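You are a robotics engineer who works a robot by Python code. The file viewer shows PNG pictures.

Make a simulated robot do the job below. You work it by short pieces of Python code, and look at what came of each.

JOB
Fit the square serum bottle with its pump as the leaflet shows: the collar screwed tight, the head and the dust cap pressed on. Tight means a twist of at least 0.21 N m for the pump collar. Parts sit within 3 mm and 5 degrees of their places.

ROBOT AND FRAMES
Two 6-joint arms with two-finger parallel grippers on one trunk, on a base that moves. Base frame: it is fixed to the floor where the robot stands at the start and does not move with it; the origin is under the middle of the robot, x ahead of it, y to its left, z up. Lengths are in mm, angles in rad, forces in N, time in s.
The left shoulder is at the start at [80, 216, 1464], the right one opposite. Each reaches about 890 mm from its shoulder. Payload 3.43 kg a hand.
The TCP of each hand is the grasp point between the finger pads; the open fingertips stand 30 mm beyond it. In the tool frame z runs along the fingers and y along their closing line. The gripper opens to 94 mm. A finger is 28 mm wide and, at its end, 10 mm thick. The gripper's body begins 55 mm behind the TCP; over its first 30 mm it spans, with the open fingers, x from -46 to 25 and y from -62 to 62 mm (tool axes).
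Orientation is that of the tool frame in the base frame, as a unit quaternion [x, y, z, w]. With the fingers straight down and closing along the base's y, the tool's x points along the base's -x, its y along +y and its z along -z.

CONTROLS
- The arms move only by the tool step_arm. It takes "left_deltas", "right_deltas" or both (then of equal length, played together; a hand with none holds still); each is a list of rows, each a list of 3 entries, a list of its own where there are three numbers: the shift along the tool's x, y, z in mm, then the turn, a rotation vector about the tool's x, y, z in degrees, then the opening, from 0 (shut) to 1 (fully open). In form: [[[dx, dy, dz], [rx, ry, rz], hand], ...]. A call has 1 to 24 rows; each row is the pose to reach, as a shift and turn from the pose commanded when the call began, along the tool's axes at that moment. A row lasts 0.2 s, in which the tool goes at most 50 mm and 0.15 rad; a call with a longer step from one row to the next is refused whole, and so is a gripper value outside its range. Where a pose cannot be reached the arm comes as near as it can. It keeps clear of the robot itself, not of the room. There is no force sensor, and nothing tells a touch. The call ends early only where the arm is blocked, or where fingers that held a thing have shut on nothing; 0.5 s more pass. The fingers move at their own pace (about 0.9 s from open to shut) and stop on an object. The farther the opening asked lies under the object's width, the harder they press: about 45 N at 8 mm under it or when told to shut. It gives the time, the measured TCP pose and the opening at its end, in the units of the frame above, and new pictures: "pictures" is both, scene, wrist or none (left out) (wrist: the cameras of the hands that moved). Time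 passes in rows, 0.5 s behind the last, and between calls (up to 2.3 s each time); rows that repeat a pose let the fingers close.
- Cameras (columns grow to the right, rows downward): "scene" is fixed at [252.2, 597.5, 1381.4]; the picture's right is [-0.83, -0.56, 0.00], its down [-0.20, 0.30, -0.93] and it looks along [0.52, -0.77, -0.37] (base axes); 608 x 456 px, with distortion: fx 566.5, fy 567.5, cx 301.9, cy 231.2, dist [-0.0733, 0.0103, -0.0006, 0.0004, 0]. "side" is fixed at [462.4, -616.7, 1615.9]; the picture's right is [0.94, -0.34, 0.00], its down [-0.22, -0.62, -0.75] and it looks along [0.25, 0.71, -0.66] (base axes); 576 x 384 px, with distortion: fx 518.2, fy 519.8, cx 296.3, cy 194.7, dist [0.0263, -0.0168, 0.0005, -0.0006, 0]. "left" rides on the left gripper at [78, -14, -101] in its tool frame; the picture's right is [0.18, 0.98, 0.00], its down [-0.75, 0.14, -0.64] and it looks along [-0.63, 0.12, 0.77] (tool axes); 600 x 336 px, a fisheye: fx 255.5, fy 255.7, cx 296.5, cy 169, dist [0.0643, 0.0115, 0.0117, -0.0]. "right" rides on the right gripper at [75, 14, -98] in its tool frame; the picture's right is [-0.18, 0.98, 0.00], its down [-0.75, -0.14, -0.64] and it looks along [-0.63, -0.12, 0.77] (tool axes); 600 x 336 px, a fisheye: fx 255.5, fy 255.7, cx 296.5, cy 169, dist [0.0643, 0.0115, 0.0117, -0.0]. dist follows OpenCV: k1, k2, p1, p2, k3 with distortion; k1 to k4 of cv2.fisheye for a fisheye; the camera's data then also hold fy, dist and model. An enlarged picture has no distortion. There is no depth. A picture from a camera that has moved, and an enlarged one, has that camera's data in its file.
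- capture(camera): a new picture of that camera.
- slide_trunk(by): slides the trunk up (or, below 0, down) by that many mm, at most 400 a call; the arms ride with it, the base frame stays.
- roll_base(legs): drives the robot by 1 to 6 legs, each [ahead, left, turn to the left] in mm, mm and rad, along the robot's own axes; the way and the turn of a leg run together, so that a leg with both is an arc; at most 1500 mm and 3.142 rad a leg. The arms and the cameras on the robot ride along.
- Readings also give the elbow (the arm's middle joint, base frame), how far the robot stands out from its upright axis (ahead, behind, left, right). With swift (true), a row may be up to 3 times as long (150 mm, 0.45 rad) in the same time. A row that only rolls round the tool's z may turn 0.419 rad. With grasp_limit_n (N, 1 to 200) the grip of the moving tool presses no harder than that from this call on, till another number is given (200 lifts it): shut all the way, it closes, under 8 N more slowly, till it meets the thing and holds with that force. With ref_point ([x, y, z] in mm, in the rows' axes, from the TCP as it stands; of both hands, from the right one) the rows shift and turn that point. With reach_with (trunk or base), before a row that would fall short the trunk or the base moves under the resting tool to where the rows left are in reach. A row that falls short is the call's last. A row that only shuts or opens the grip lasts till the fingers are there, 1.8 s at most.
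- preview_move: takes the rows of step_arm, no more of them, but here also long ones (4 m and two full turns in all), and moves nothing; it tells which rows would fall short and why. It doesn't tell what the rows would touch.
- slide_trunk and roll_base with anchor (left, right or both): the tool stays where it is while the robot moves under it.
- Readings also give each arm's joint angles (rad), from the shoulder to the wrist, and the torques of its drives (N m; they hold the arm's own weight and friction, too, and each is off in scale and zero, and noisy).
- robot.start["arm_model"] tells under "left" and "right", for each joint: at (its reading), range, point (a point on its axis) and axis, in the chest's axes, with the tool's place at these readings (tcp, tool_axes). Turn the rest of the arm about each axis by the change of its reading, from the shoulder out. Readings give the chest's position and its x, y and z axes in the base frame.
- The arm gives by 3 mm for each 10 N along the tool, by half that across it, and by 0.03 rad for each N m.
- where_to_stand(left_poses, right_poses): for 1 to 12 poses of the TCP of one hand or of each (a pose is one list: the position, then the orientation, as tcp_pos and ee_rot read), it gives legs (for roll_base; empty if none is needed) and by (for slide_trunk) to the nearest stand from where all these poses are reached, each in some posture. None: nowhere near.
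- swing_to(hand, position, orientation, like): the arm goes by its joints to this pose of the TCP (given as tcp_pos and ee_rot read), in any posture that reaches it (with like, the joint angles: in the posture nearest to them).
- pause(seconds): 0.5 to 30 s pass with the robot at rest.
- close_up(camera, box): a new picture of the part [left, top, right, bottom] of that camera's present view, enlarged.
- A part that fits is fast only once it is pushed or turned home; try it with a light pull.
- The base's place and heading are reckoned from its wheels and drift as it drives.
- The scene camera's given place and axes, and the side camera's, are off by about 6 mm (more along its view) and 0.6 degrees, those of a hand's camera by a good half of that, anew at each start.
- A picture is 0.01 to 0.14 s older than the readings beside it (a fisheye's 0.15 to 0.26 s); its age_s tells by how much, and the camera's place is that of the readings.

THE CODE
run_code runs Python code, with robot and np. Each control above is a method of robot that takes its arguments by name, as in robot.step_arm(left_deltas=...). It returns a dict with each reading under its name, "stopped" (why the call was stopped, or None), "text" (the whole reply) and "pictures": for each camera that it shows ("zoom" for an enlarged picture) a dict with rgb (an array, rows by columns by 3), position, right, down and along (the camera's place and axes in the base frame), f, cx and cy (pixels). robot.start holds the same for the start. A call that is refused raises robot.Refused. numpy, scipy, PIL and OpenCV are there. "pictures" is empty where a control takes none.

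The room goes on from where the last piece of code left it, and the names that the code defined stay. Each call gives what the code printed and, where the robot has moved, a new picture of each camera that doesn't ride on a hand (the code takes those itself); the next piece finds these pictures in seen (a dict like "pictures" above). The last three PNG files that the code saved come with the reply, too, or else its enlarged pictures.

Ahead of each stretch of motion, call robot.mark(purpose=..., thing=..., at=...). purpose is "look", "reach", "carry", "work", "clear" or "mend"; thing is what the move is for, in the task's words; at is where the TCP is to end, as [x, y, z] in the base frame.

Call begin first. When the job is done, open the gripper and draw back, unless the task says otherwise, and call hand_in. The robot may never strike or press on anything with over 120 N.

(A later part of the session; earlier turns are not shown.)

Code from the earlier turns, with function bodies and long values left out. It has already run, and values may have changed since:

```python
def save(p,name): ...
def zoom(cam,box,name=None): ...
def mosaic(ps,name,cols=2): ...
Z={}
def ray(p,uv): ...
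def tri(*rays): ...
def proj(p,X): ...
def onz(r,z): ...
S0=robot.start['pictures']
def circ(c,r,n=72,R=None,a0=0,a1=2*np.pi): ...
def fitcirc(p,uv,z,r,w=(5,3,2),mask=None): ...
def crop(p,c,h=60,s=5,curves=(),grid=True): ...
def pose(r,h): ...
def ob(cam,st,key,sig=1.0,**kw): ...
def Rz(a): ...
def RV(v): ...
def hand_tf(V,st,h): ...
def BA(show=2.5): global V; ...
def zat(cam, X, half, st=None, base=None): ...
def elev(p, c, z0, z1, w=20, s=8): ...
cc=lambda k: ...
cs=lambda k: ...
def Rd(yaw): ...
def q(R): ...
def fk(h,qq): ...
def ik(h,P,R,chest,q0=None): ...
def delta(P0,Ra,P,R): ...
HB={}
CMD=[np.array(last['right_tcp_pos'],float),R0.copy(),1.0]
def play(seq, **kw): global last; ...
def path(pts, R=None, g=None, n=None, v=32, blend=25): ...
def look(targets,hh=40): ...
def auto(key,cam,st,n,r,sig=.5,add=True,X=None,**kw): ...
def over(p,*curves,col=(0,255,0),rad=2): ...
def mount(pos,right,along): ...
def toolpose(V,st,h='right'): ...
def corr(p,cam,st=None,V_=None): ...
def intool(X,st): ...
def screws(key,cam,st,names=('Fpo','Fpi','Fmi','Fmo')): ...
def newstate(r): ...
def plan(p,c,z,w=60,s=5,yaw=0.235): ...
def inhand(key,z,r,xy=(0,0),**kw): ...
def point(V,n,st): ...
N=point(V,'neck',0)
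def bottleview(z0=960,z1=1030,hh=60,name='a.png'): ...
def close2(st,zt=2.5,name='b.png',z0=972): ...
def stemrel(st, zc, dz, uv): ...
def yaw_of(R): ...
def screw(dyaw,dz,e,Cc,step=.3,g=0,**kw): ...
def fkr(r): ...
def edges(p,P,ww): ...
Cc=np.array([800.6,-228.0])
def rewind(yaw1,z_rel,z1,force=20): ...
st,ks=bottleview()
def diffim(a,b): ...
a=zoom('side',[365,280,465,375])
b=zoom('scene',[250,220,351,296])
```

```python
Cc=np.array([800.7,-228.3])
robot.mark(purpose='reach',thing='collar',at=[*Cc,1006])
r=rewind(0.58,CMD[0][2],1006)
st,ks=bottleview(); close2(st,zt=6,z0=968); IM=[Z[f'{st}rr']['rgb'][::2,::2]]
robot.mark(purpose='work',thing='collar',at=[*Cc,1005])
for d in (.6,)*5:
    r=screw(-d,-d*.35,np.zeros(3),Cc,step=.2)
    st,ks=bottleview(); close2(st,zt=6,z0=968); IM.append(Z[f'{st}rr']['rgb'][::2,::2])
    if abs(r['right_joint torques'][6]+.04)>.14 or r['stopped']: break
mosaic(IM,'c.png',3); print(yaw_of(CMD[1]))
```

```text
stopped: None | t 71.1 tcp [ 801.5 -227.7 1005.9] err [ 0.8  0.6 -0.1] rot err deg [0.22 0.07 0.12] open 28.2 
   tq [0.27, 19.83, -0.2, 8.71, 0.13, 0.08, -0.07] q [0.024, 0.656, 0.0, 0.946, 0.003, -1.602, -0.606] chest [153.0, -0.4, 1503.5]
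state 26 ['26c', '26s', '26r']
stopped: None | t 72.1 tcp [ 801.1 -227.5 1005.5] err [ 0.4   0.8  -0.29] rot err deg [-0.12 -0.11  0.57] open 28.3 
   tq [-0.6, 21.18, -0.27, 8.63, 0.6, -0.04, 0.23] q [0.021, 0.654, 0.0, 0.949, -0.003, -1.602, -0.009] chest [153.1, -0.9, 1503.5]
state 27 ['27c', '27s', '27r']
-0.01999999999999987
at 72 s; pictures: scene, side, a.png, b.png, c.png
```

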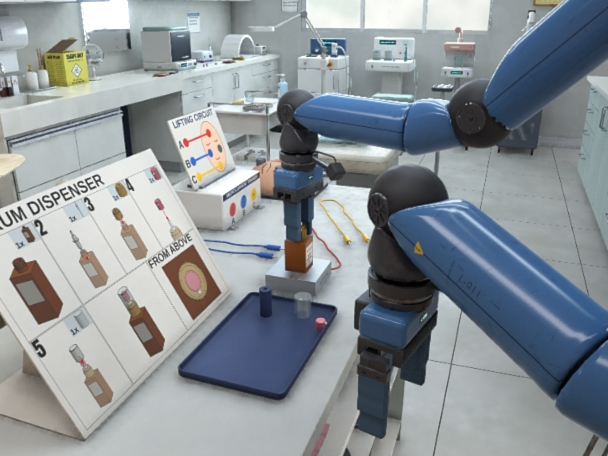

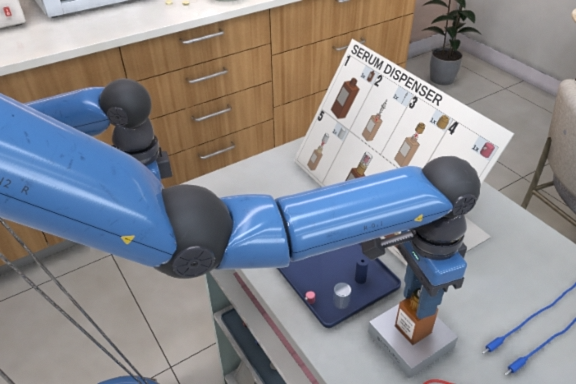

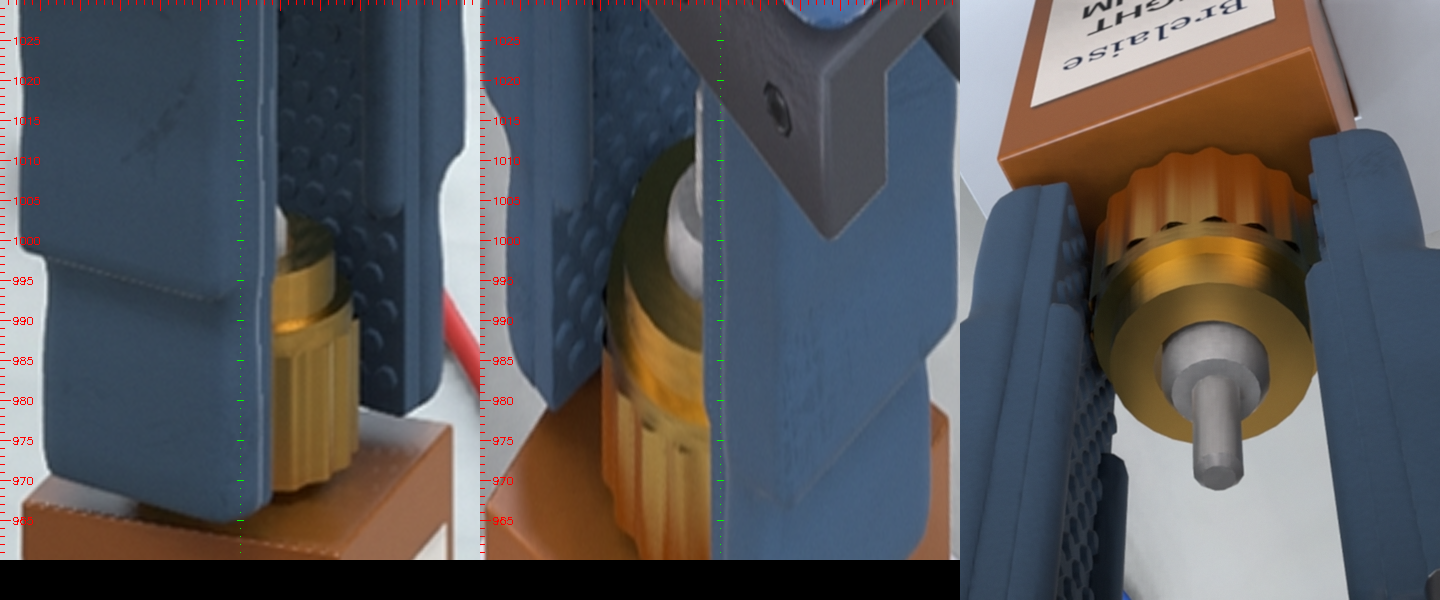

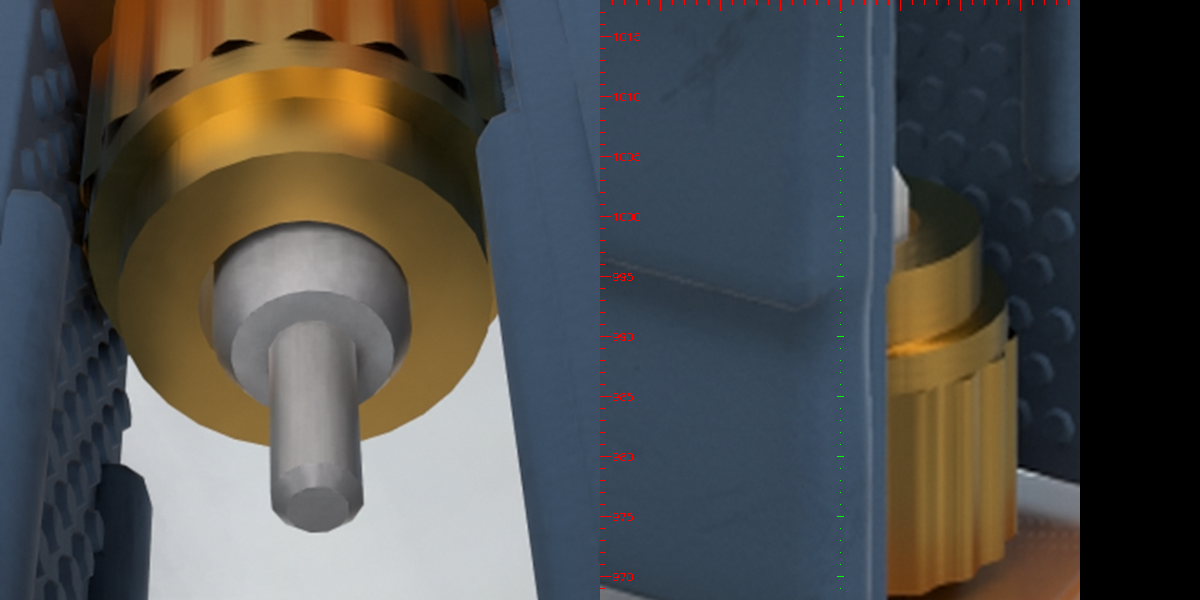

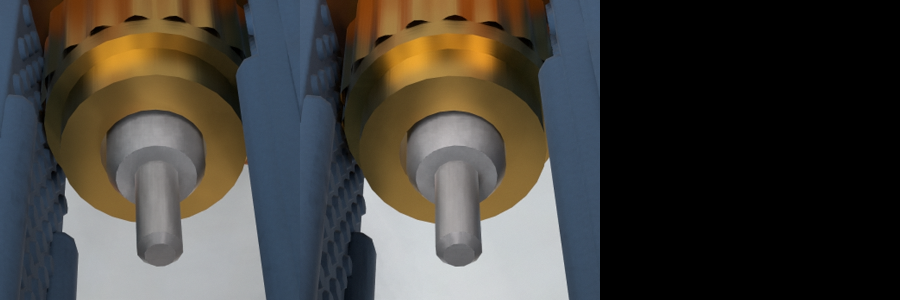

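```python
robot.mark(purpose='work',thing='collar',at=CMD[0].tolist())
P=CMD[0].copy(); Ra=CMD[1]
r=play([(P,Rz(-a)@Ra,0) for a in (0.0,.03,.09,.15)],grasp_limit_n=30)
st,ks=bottleview(); close2(st,zt=6,z0=968)
```

```text
stopped: None | t 73.2 tcp [ 801.  -227.5 1005.4] err [ 0.3   0.8  -0.39] rot err deg [-0.1   0.12  0.34] open 28.3 
   tq [0.62, 20.77, -0.3, 7.95, 0.11, 0.06, 0.24] q [0.023, 0.654, 0.0, 0.946, -0.002, -1.602, 0.143] chest [153.0, -0.3, 1503.5]
state 28 ['28c', '28s', '28r']
at 73 s; pictures: scene, side, a.png, b.png
```

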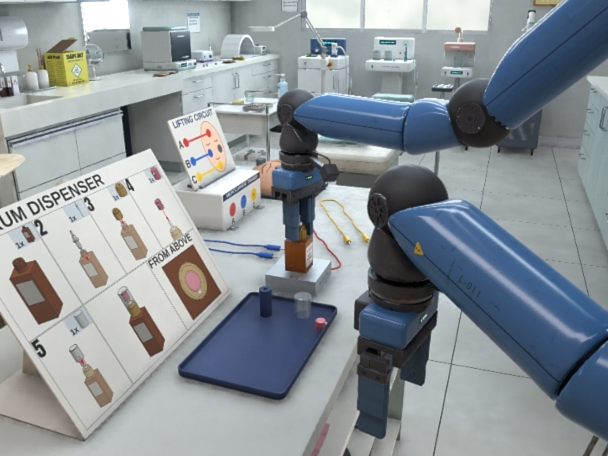

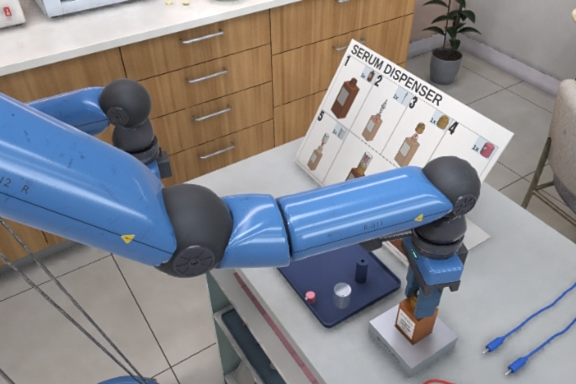

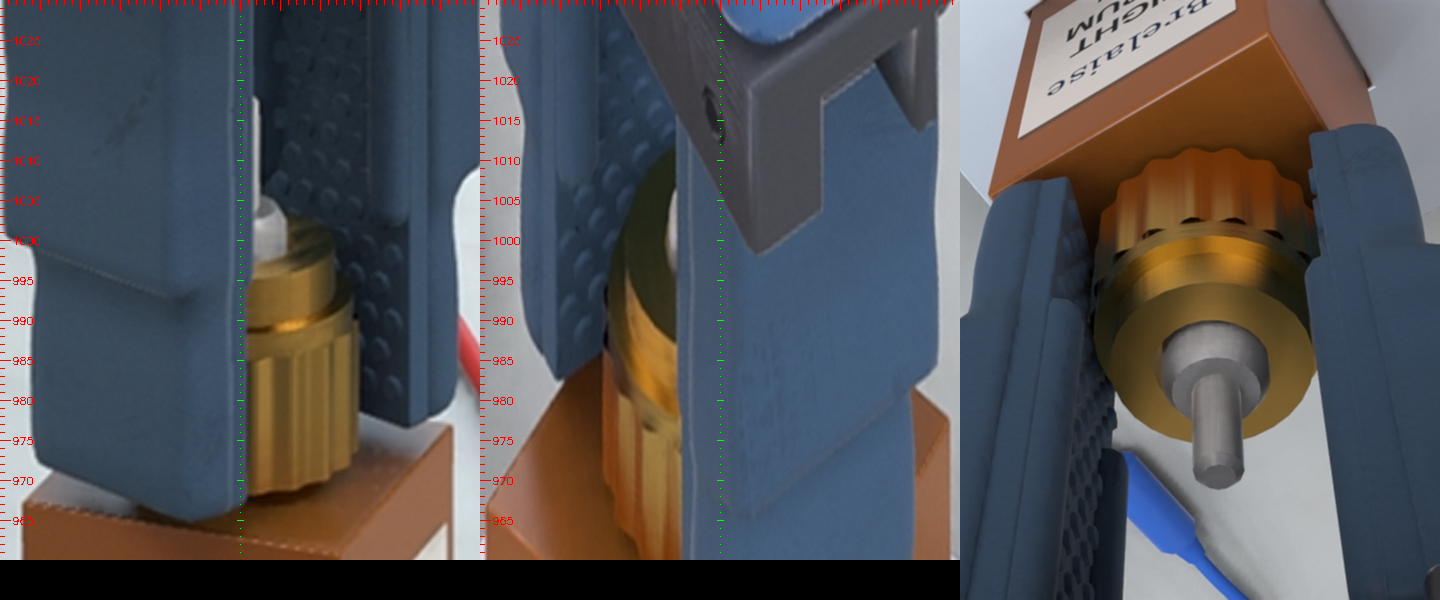

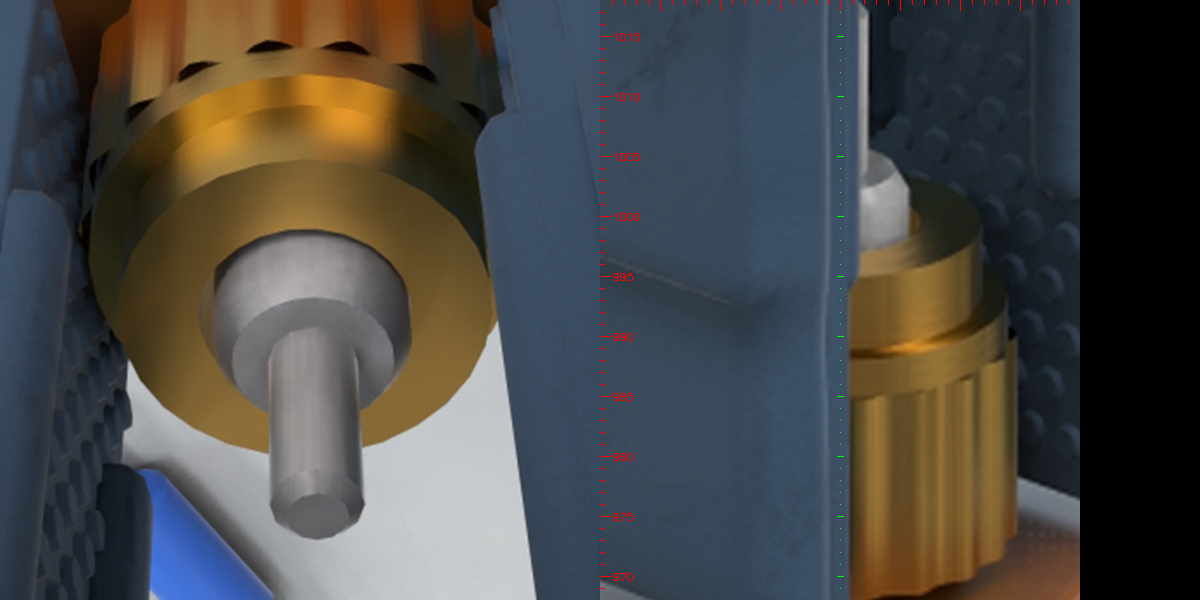

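```python
robot.mark(purpose='work',thing='collar',at=CMD[0].tolist())
P=CMD[0].copy(); Ra=CMD[1]
r=play([(P,Rz(-a)@Ra,0) for a in (0.0,.02,.06,.12,.18)],grasp_limit_n=45)
st,ks=bottleview(); close2(st,zt=6,z0=968)
mosaic([elev(cc(f'{s_}cc'),N,962,1005,w=20,s=10) for s_ in (27,28,29)],'c.png',3)
```

```text
stopped: None | t 74.5 tcp [ 801.5 -227.6 1005.4] err [ 0.8   0.7  -0.39] rot err deg [0.04 0.23 0.24] open 28.2 
   tq [0.95, 20.56, -0.18, 8.8, 0.11, 0.02, 0.12] q [0.023, 0.66, 0.0, 0.939, 0.0, -1.6, 0.323] chest [153.0, -0.3, 1503.5]
state 29 ['29c', '29s', '29r']
at 74 s; pictures: scene, side, a.png, b.png, c.png
```

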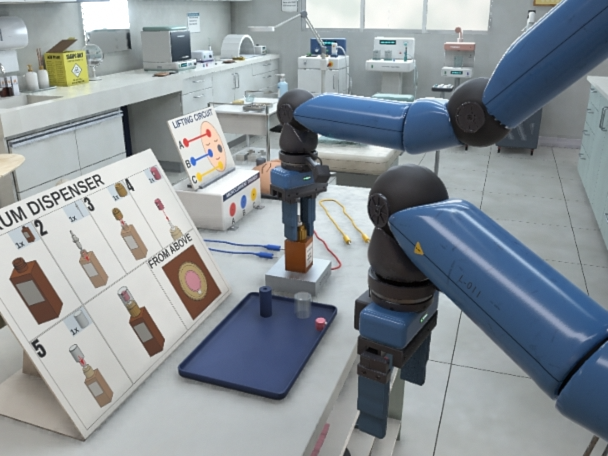

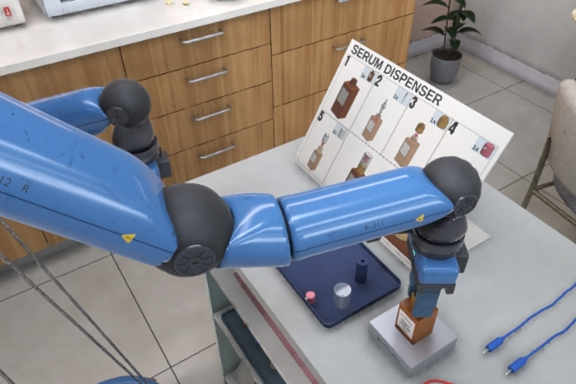

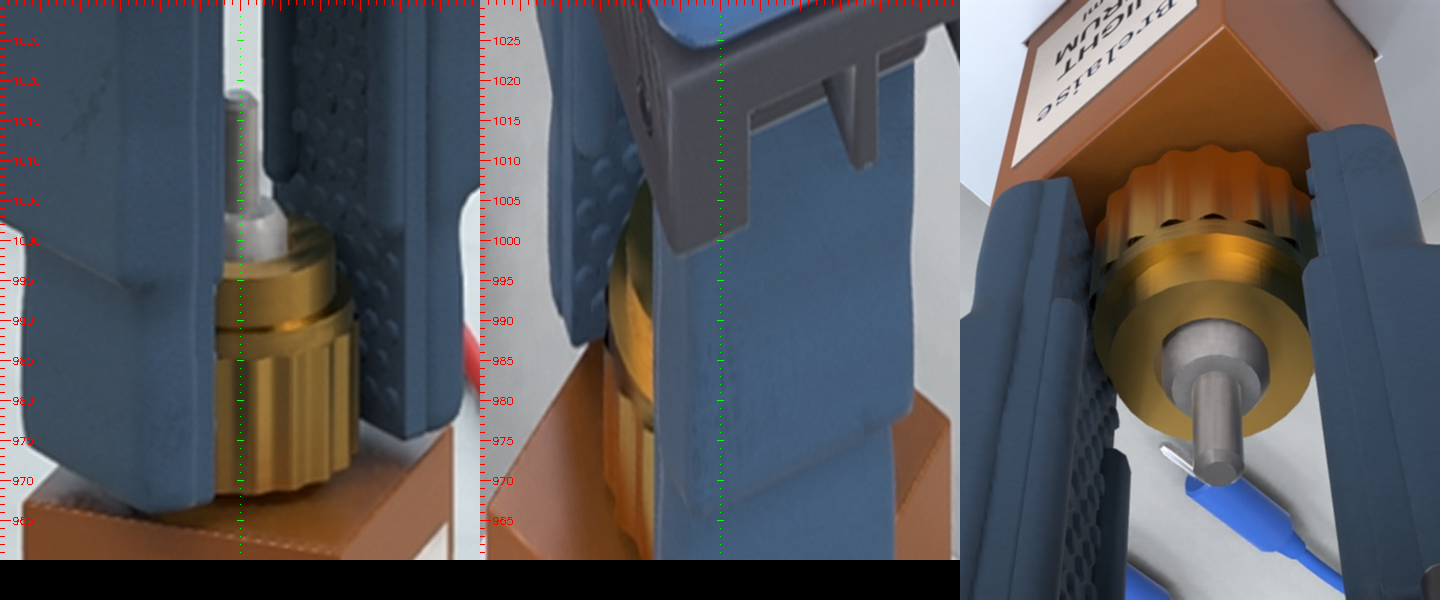

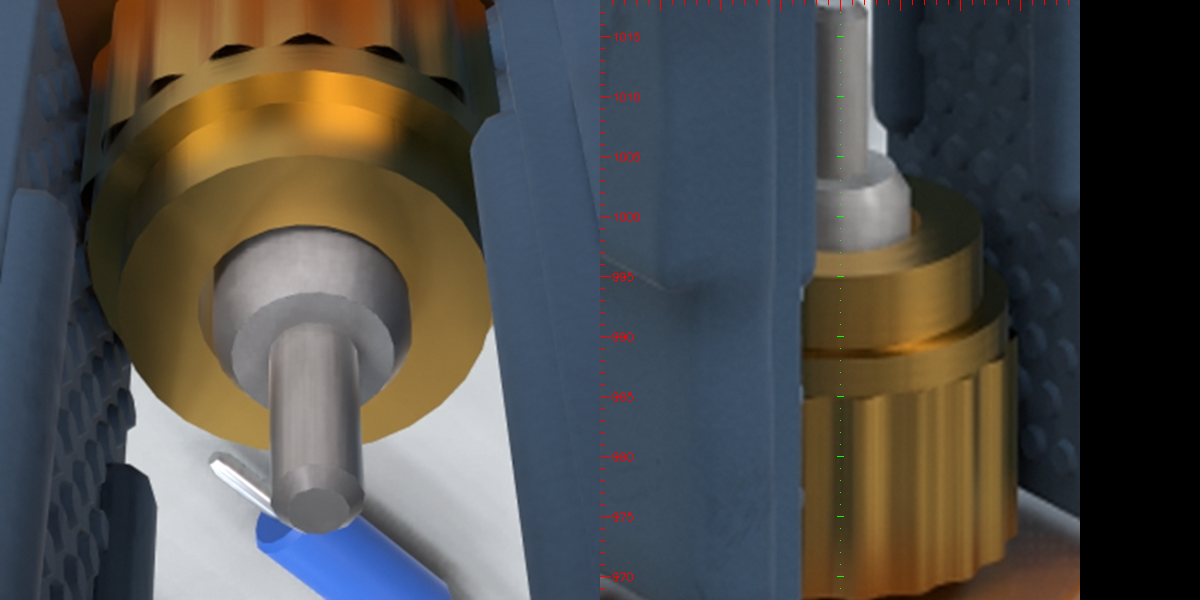

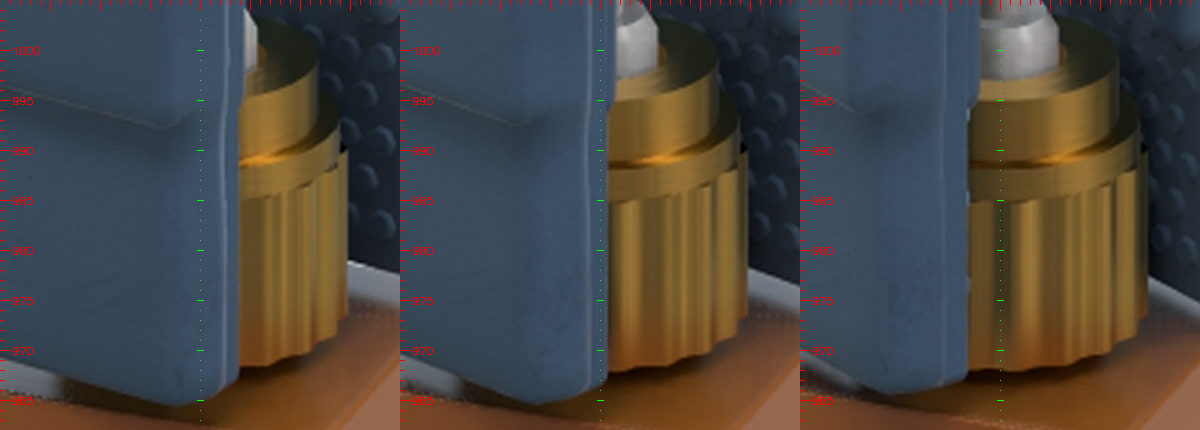

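```python
robot.mark(purpose='work',thing='collar',at=CMD[0].tolist())
P=CMD[0].copy(); Ra=CMD[1]; Rb=Rz(.6)@Ra
r=play([(P,Ra,.38),(P,Rz(.3)@Ra,.38),(P,Rb,.38),(P,Rb,0)],grasp_limit_n=36)
for a in (.12,.24):
    r=play([(P,Rz(-a+.06)@Rb,0),(P,Rz(-a)@Rb,0)])
    if r['right_joint torques'][6]>.33: break
st,ks=bottleview(); close2(st,zt=6,z0=968)
mosaic([elev(cc(f'{s_}cc'),N,962,1005,w=20,s=10) for s_ in (27,29,st)],'c.png',3)
```

```text
stopped: None | t 76.6 tcp [ 801.2 -226.2 1005.7] err [ 0.5   2.1  -0.09] rot err deg [0.11 0.01 0.04] open 28.6 
   tq [1.13, 19.35, -0.26, 8.42, 0.03, -0.1, -0.05] q [0.023, 0.658, 0.0, 0.939, 0.002, -1.599, -0.274] chest [153.3, -0.1, 1503.5]
stopped: None | t 77.2 tcp [ 802.3 -228.1 1005.7] err [ 1.6   0.2  -0.09] rot err deg [-0.01  0.23  0.58] open 28.2 
   tq [0.98, 20.03, -0.13, 8.68, 0.21, -0.06, 0.16] q [0.024, 0.658, 0.0, 0.937, 0.0, -1.599, -0.164] chest [153.0, -0.3, 1503.5]
stopped: None | t 77.8 tcp [ 801.8 -228.  1005.8] err [1.1  0.3  0.01] rot err deg [-0.12  0.11  1.15] open 27.9 
   tq [0.69, 20.01, -0.11, 8.68, 0.39, -0.44, 0.47] q [0.023, 0.653, 0.0, 0.949, -0.002, -1.604, -0.051] chest [153.1, -0.9, 1503.0]
state 30 ['30c', '30s', '30r']
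at 78 s; pictures: scene, side, a.png, b.png, c.png
```

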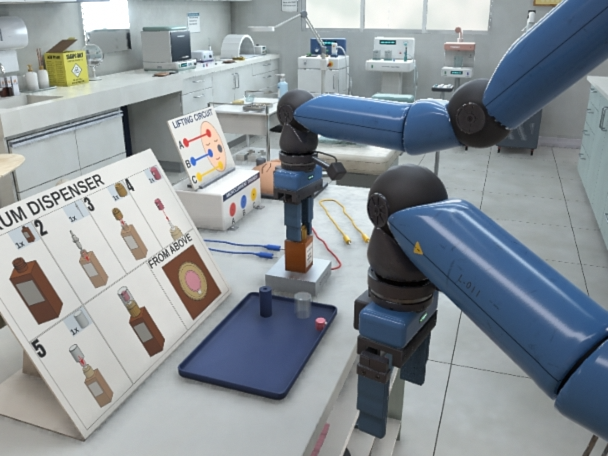

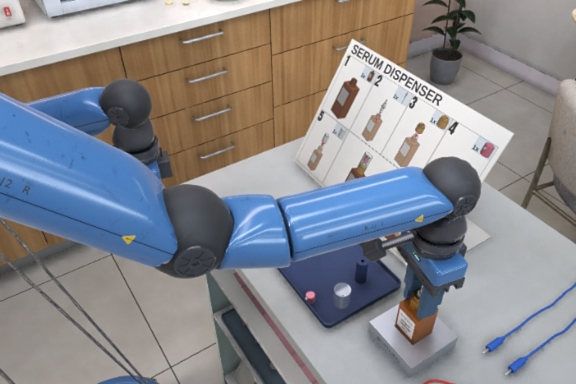

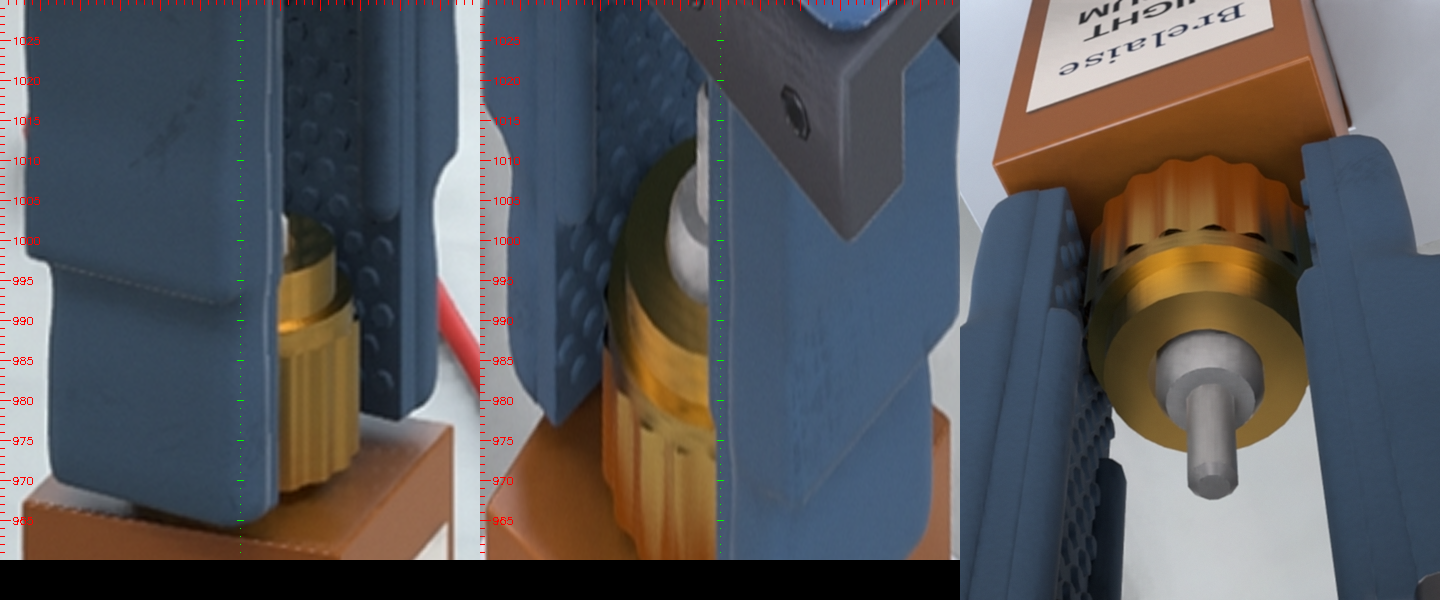

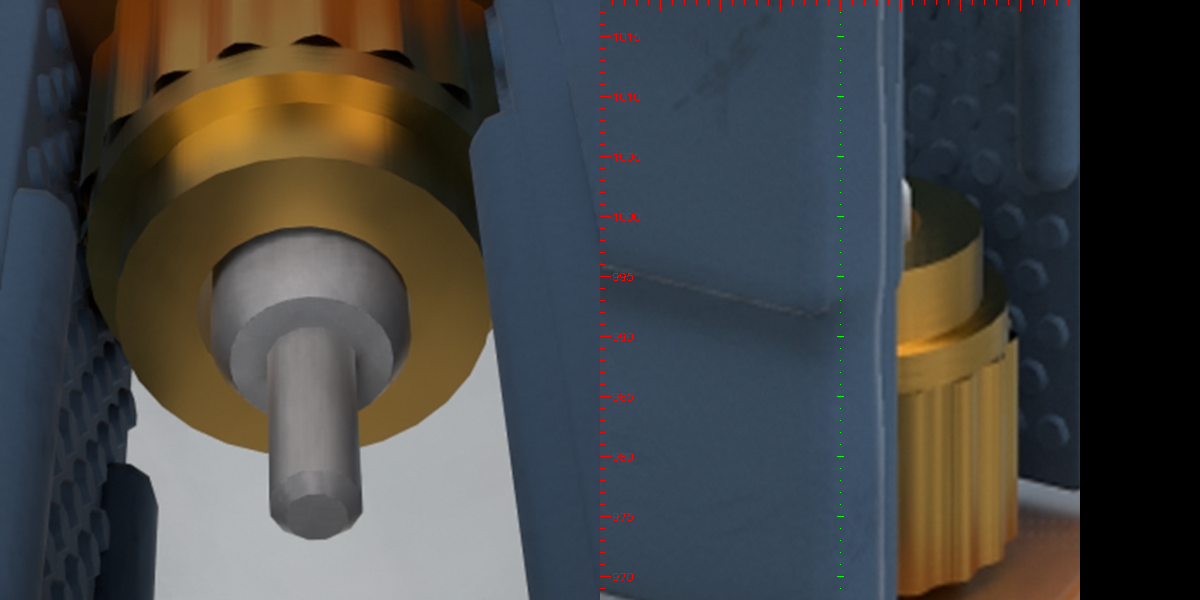

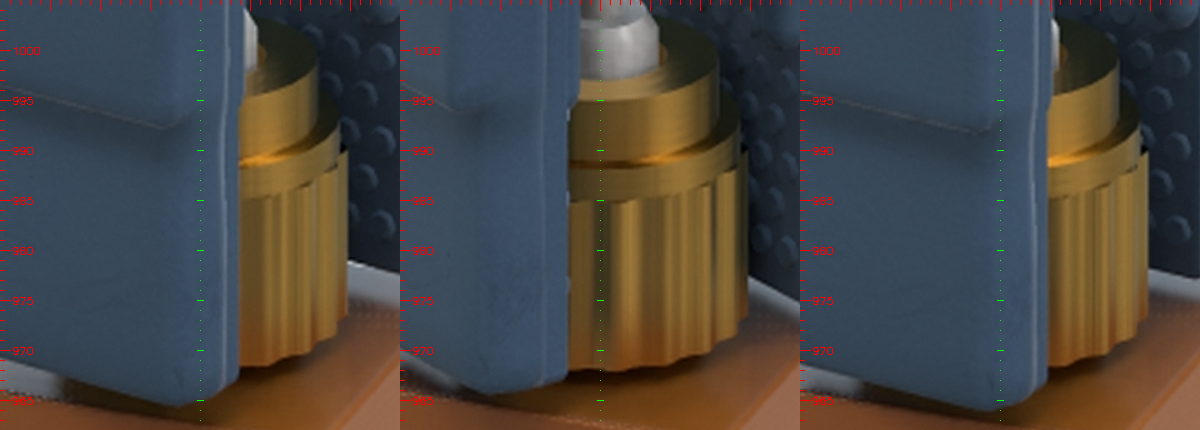

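```python
robot.mark(purpose='clear',thing='collar',at=CMD[0].tolist())
play([(CMD[0],CMD[1],0.42)])
Y=0.235; ex=Rz(Y)[:,0]
GH=np.r_[V['head'][:2],916.0]+7*ex
T=GH+[0,0,20]
robot.mark(purpose='reach',thing='head',at=GH.tolist())
seq=path([[*CMD[0][:2],1072],[T[0],T[1],1015],T+[0,0,2]],Rd(Y),0.42,n=11,blend=[(28,40),(55,40)]); seq.append((T,Rd(Y),.32))
seq=[(P,R,.42 if i<3 else .32) for i,(P,R,g) in enumerate(seq)]
print(np.array([s[0] for s in seq]))
r=play(seq)
st,ks=look([('c','scene',V['head']+[0,0,20]),('s','side',V['head']+[0,0,20]),('r','right',V['head']),('cb','scene',N+[0,0,0]),('sb','side',N+[0,0,0])],hh=35)
mosaic([Z[k] for k in ks[:2]+ks[3:]],'a.png'); save(Z[ks[2]],'b.png')
```

```text
stopped: None | t 78.8 tcp [ 800.5 -227.2 1005. ] err [-0.2   1.1  -0.79] rot err deg [-0.12  0.11 -0.11] open 39.7 
   tq [0.73, 21.0, -0.25, 8.35, 0.1, 0.03, -0.01] q [0.021, 0.654, 0.0, 0.946, -0.002, -1.602, -0.03] chest [152.5, -0.0, 1502.9]
[[ 800.7  -228.3  1018.87]
 [ 800.7  -228.3  1040.46]
 [ 792.27 -219.18 1062.83]
 [ 770.46 -195.55 1057.62]
 [ 747.34 -170.52 1046.63]
 [ 723.62 -144.82 1035.35]
 [ 701.08 -120.42 1022.22]
 [ 685.05 -103.06  999.83]
 [ 680.8   -98.46  972.67]
 [ 680.8   -98.46  951.08]
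 [ 680.8   -98.46  938.  ]
 [ 680.8   -98.46  936.  ]]
stopped: None | t 81.6 tcp [681.6 -98.5 936.8] err [ 0.8  -0.04  0.8 ] rot err deg [-0.23 -0.03  0.09] open 30.3 
   tq [0.64, 14.44, -0.09, 8.93, 0.09, 0.07, -0.01] q [-0.255, 0.309, 0.0, 1.29, -0.003, -1.599, 0.017] chest [152.6, 0.1, 1502.9]
state 31 ['31c', '31s', '31r', '31cb', '31sb']
at 82 s; pictures: scene, side, a.png, b.png
```

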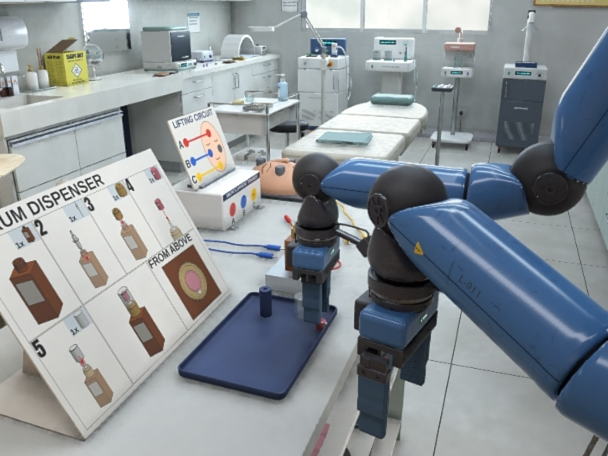

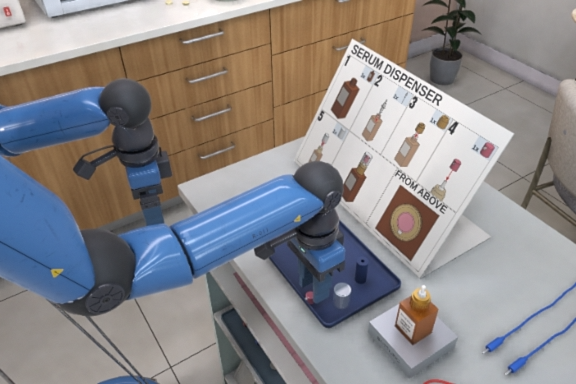

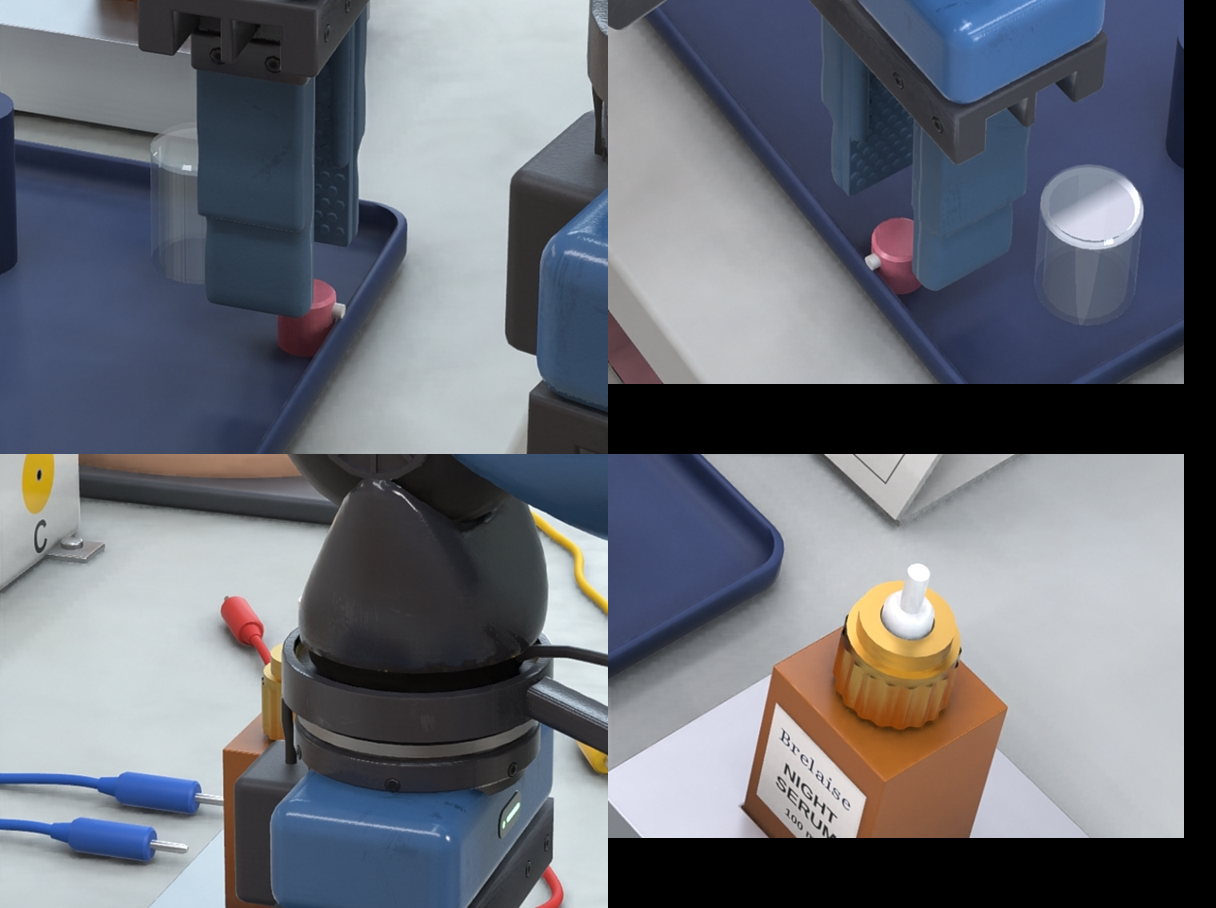

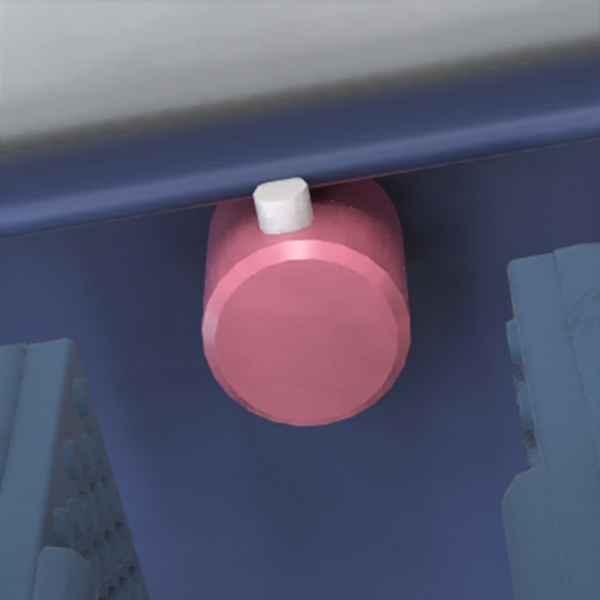

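```python
st=31; pc=corr(Z['31r'],'right',st)
f=fitcirc(pc,(306,341),899.1,6.9); c=onz(ray(pc,f[0]),899.1); print(f,c,intool(c,st))
for z in (893.2,894,894.8):
    n=onz(ray(pc,(280,190)),z); d=c-n; print(z,n,np.linalg.norm(d[:2]),np.degrees(np.arctan2(d[1],d[0])))
n,e=tri(ray(cs('s_head'),(155,203)),ray(cc('c_head'),(399,288))); d=V['head']-n; print(n,e,np.degrees(np.arctan2(d[1],d[0])))
for uv in [(0,237),(600,137)]: print('rim',intool(onz(ray(pc,uv),892.5),st))
def botfit(pc,uvs,z=971.8):
    P=np.array([onz(ray(pc,u),z) for u in uvs]); print(P)
    return P
P=botfit(cs('31sb'),[(774-608,666-454),(884-608,781-454),(1008-608,708-454)])
print(np.degrees(np.arctan2(*(P[0]-P[1])[1::-1]))-90,np.degrees(np.arctan2(*(P[2]-P[1])[1::-1])),(P[0]+P[2])/2)
mosaic([plan(cs('31sb'),N,971.8,w=30,s=10,yaw=np.radians(9)),elev(cs('31sb'),N,970,1030,s=10)],'a.png')
```

```text
(array([306.09, 341.82]), np.float64(6.99), 0.2, 68) [ 675.59 -100.05  899.1 ] [ 6.18  0.05 37.7 ]
893.2 [ 666.04 -102.47  893.2 ] 9.856188799412584 14.242307321399378
894 [ 665.66 -102.48  894.  ] 10.224548956725878 13.795262783083265
894.8 [ 665.29 -102.5   894.8 ] 10.593488249521016 13.379332802226958
[ 664.26 -102.67  894.35] [0.35, 0.35] 14.841712137126533
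rim [ 16.01 -22.13  44.4 ]
rim [15.33 24.26 44.21]
[[ 776.3  -212.68  971.8 ]
 [ 785.1  -252.97  971.8 ]
 [ 825.61 -244.36  971.8 ]]
12.314495747620882 11.998703312131127 [ 800.96 -228.52  971.8 ]
at 82 s; pictures: a.png
```

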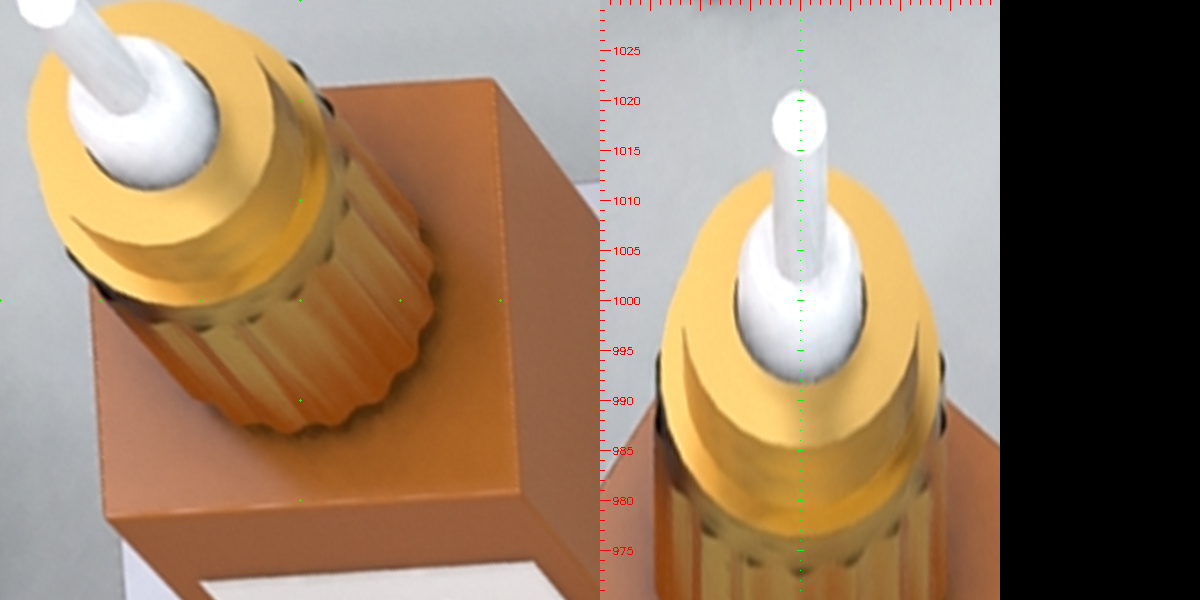

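```python
G=GH+.8*ex
robot.mark(purpose='reach',thing='head',at=G.tolist())
r=play([(G+[0,0,12],Rd(Y),.3),(G+[0,0,3],Rd(Y),.26),(G,Rd(Y),.26),(G,Rd(Y),0)],grasp_limit_n=40)
st,ks=look([('c','scene',V['head']+[0,0,10]),('s','side',V['head']+[0,0,10]),('r','right',V['head'])],hh=35)
mosaic([Z[k] for k in ks],'a.png'); inhand(ks[2],17.3,7,(7,0),w=(14,8,4,2))
```

```text
stopped: None | t 83.6 tcp [682.  -98.5 916.6] err [ 0.42 -0.23  0.6 ] rot err deg [-0.23 -0.03  0.09] open 14.9 
   tq [0.45, 15.52, -0.12, 8.46, 0.08, 0.1, -0.04] q [-0.255, 0.318, 0.0, 1.211, -0.003, -1.531, 0.017] chest [152.4, 0.1, 1502.9]
state 32 ['32c', '32s', '32r']
32r in tool [ 6.59 -0.14 17.3 ] (array([296.94, 338.6 ]), np.float64(7.05), 0.33, 69)
at 84 s; pictures: scene, side, a.png
```

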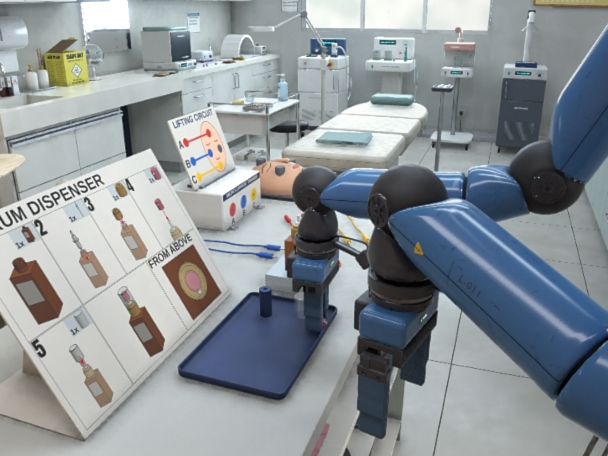

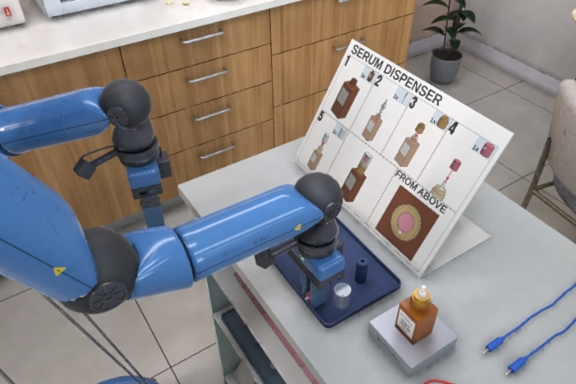

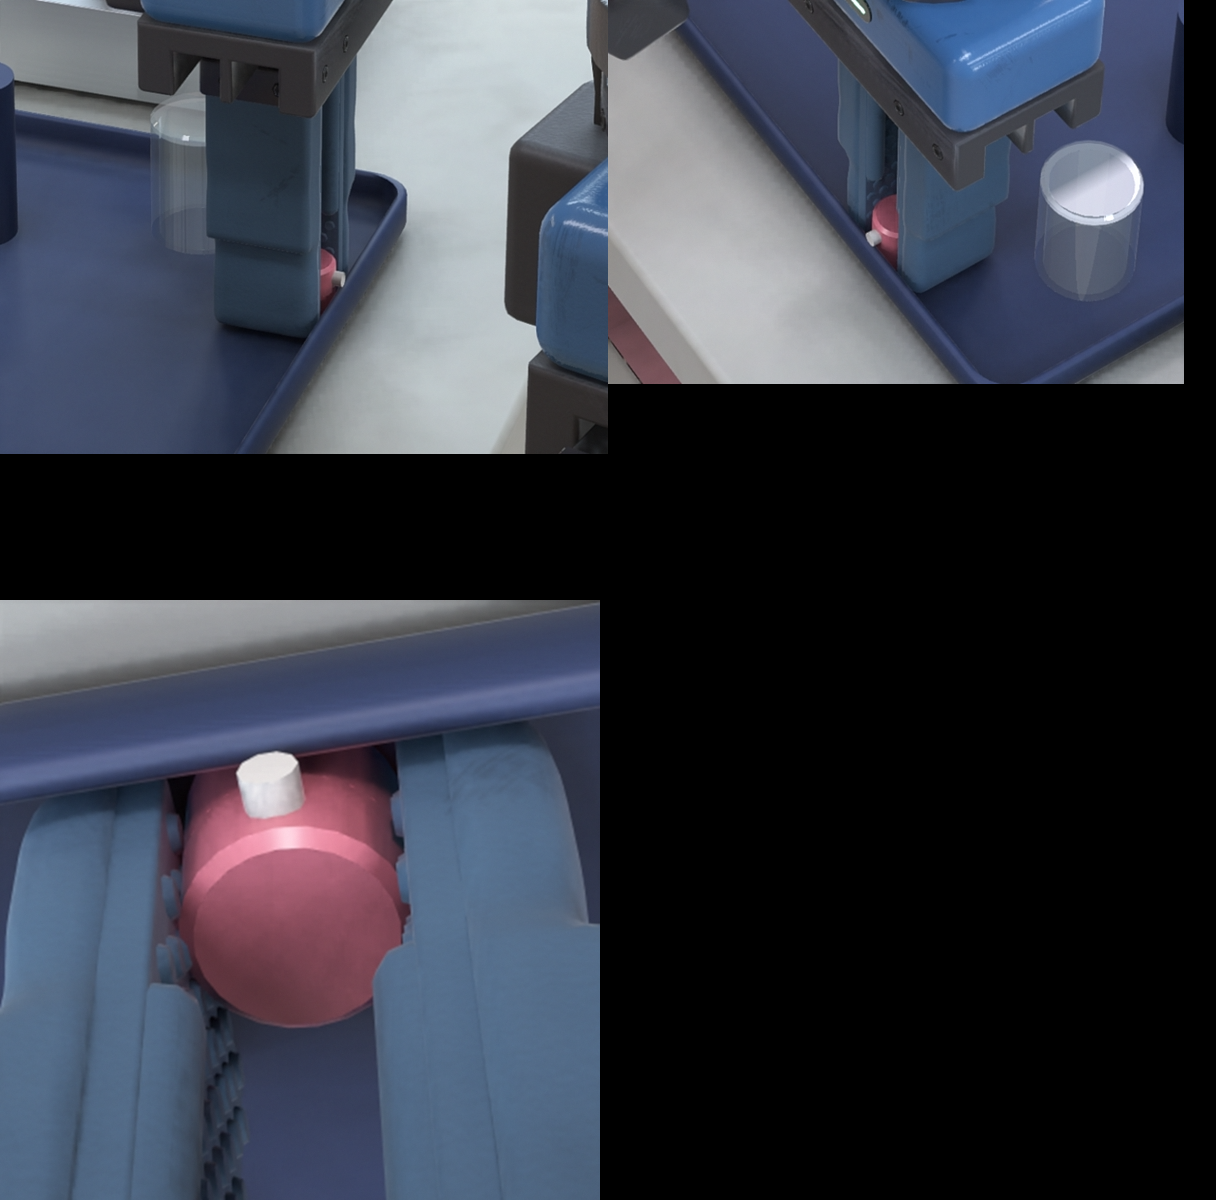

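```python
YB=np.radians(12.0)
T=np.array([807.8,-226.6,1054.])
robot.mark(purpose='carry',thing='head',at=T.tolist())
seq=path([CMD[0]+[1,0,100],[T[0],T[1],1082],T+[0,0,2]],Rd(YB),0,n=11,blend=[(55,55),(45,24)]); seq.append((T,Rd(YB),0))
print(np.array([s[0] for s in seq]))
r=play(seq)
last=robot.pause(seconds=0.5); print(last['right_tcp_pos'],last['chest position'])
def topview(zc=1018,name='a.png',w=16,hr=24,s=14,zr=None,hh=35):
    st=newstate(last); HB[st]=robot.capture(camera='right')['pictures']['right']; X=np.r_[N[:2],zc]
    Z[f'{st}c']=zat('scene',X,20);Z[f'{st}s']=zat('side',X,20);Z[f'{st}r']=zat('right',np.r_[N[:2],zc if zr is None else zr],hh,st,HB[st])
    mosaic([elev(cc(f'{st}c'),N,zc-hr,zc+hr,w=w,s=s),elev(cs(f'{st}s'),N,zc-hr,zc+hr,w=w,s=s)],name); save(Z[f'{st}r'],'b.png'); print('state',st); return st
st=topview(); inhand(f'{st}r',17.3,7,(6.6,0),w=(8,4,2))
```

```text
[[ 681.71  -98.27  928.51]
 [ 681.91  -98.27  949.18]
 [ 682.95  -99.06  976.14]
 [ 690.73 -106.77 1005.45]
 [ 708.35 -124.69 1028.27]
 [ 731.06 -147.96 1041.55]
 [ 753.52 -170.97 1053.39]
 [ 774.19 -192.16 1064.29]
 [ 792.24 -210.66 1071.99]
 [ 805.76 -224.51 1067.89]
 [ 807.8  -226.6  1056.  ]
 [ 807.8  -226.6  1054.  ]]
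stopped: None | t 86.3 tcp [ 808.  -223.4 1055.5] err [0.2 3.2 1.5] rot err deg [ 0.13 -0.1   0.17] open 14.9 
   tq [0.95, 20.59, -0.23, 8.89, 0.1, 0.11, -0.04] q [0.016, 0.677, 0.0, 1.061, 0.002, -1.737, -0.229] chest [152.2, 0.3, 1502.9]
[808.1, -223.6, 1055.4] [152.5, -0.0, 1502.9]
state 33
33r in tool [ 6.46 -0.19 17.3 ] (array([347.95, 468.86]), np.float64(7.17), 0.39, 58)
at 87 s; pictures: scene, side, a.png, b.png
```

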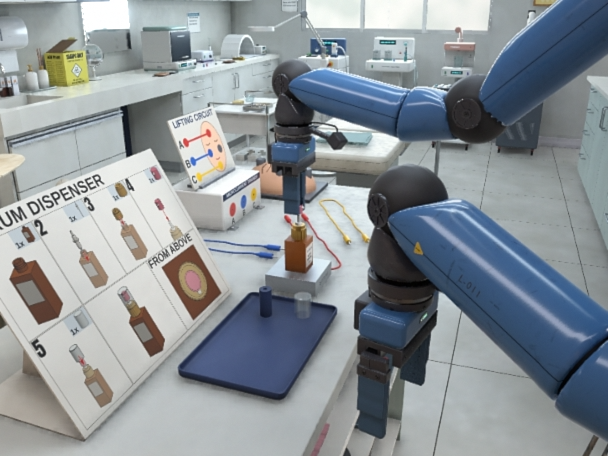

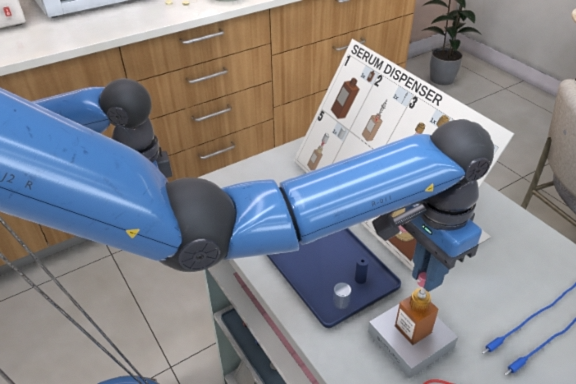

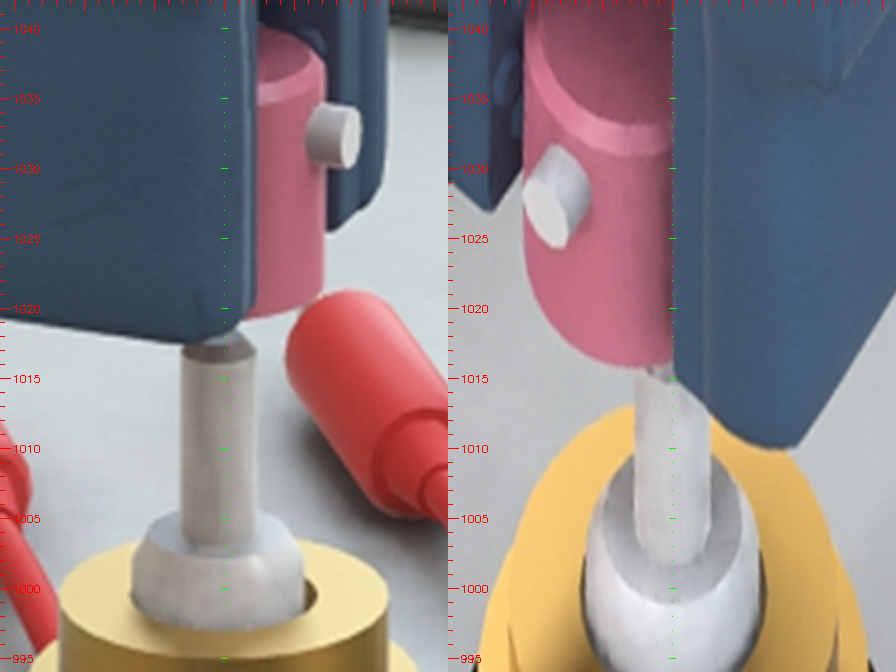

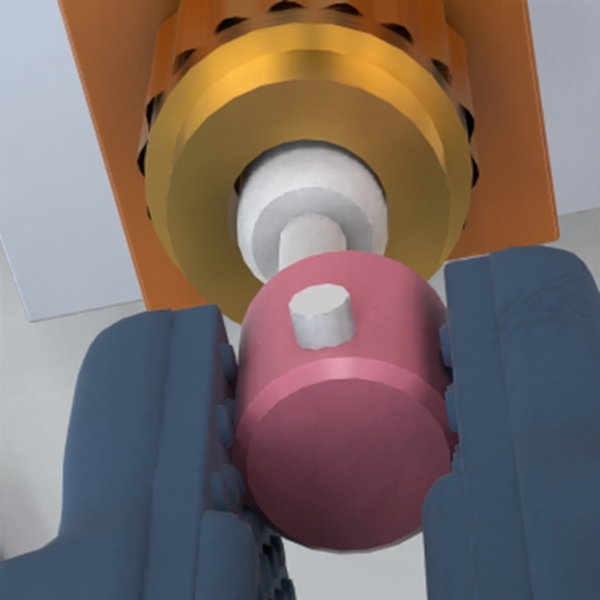

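```python
def e12():
    out=[]
    for cam in('scene','side'):
        d=N[:2]-corr(S0[cam],cam)['position'][:2]; d/=np.linalg.norm(d); out.append([d[1],-d[0]])
    return np.array(out)
def xy(a,b): return np.linalg.solve(e12(),[a,b])
T=CMD[0]+np.r_[xy(.4,2.6),-3]
robot.mark(purpose='carry',thing='head',at=T.tolist())
r=play(path([T],n=2))
last=robot.pause(seconds=0.5); print(last['right_tcp_pos'],last['chest position'])
st=topview()
```

```text
stopped: None | t 87.8 tcp [ 809.7 -226.6 1051.3] err [0.68 2.56 0.3 ] rot err deg [ 0.13 -0.1   0.17] open 14.9 
   tq [0.93, 20.74, -0.31, 8.96, 0.13, 0.03, -0.07] q [0.023, 0.682, 0.0, 1.04, 0.002, -1.721, -0.236] chest [152.4, 0.1, 1502.9]
[809.7, -226.7, 1051.2] [152.5, 0.1, 1502.9]
state 34
at 88 s; pictures: scene, side, a.png, b.png
```

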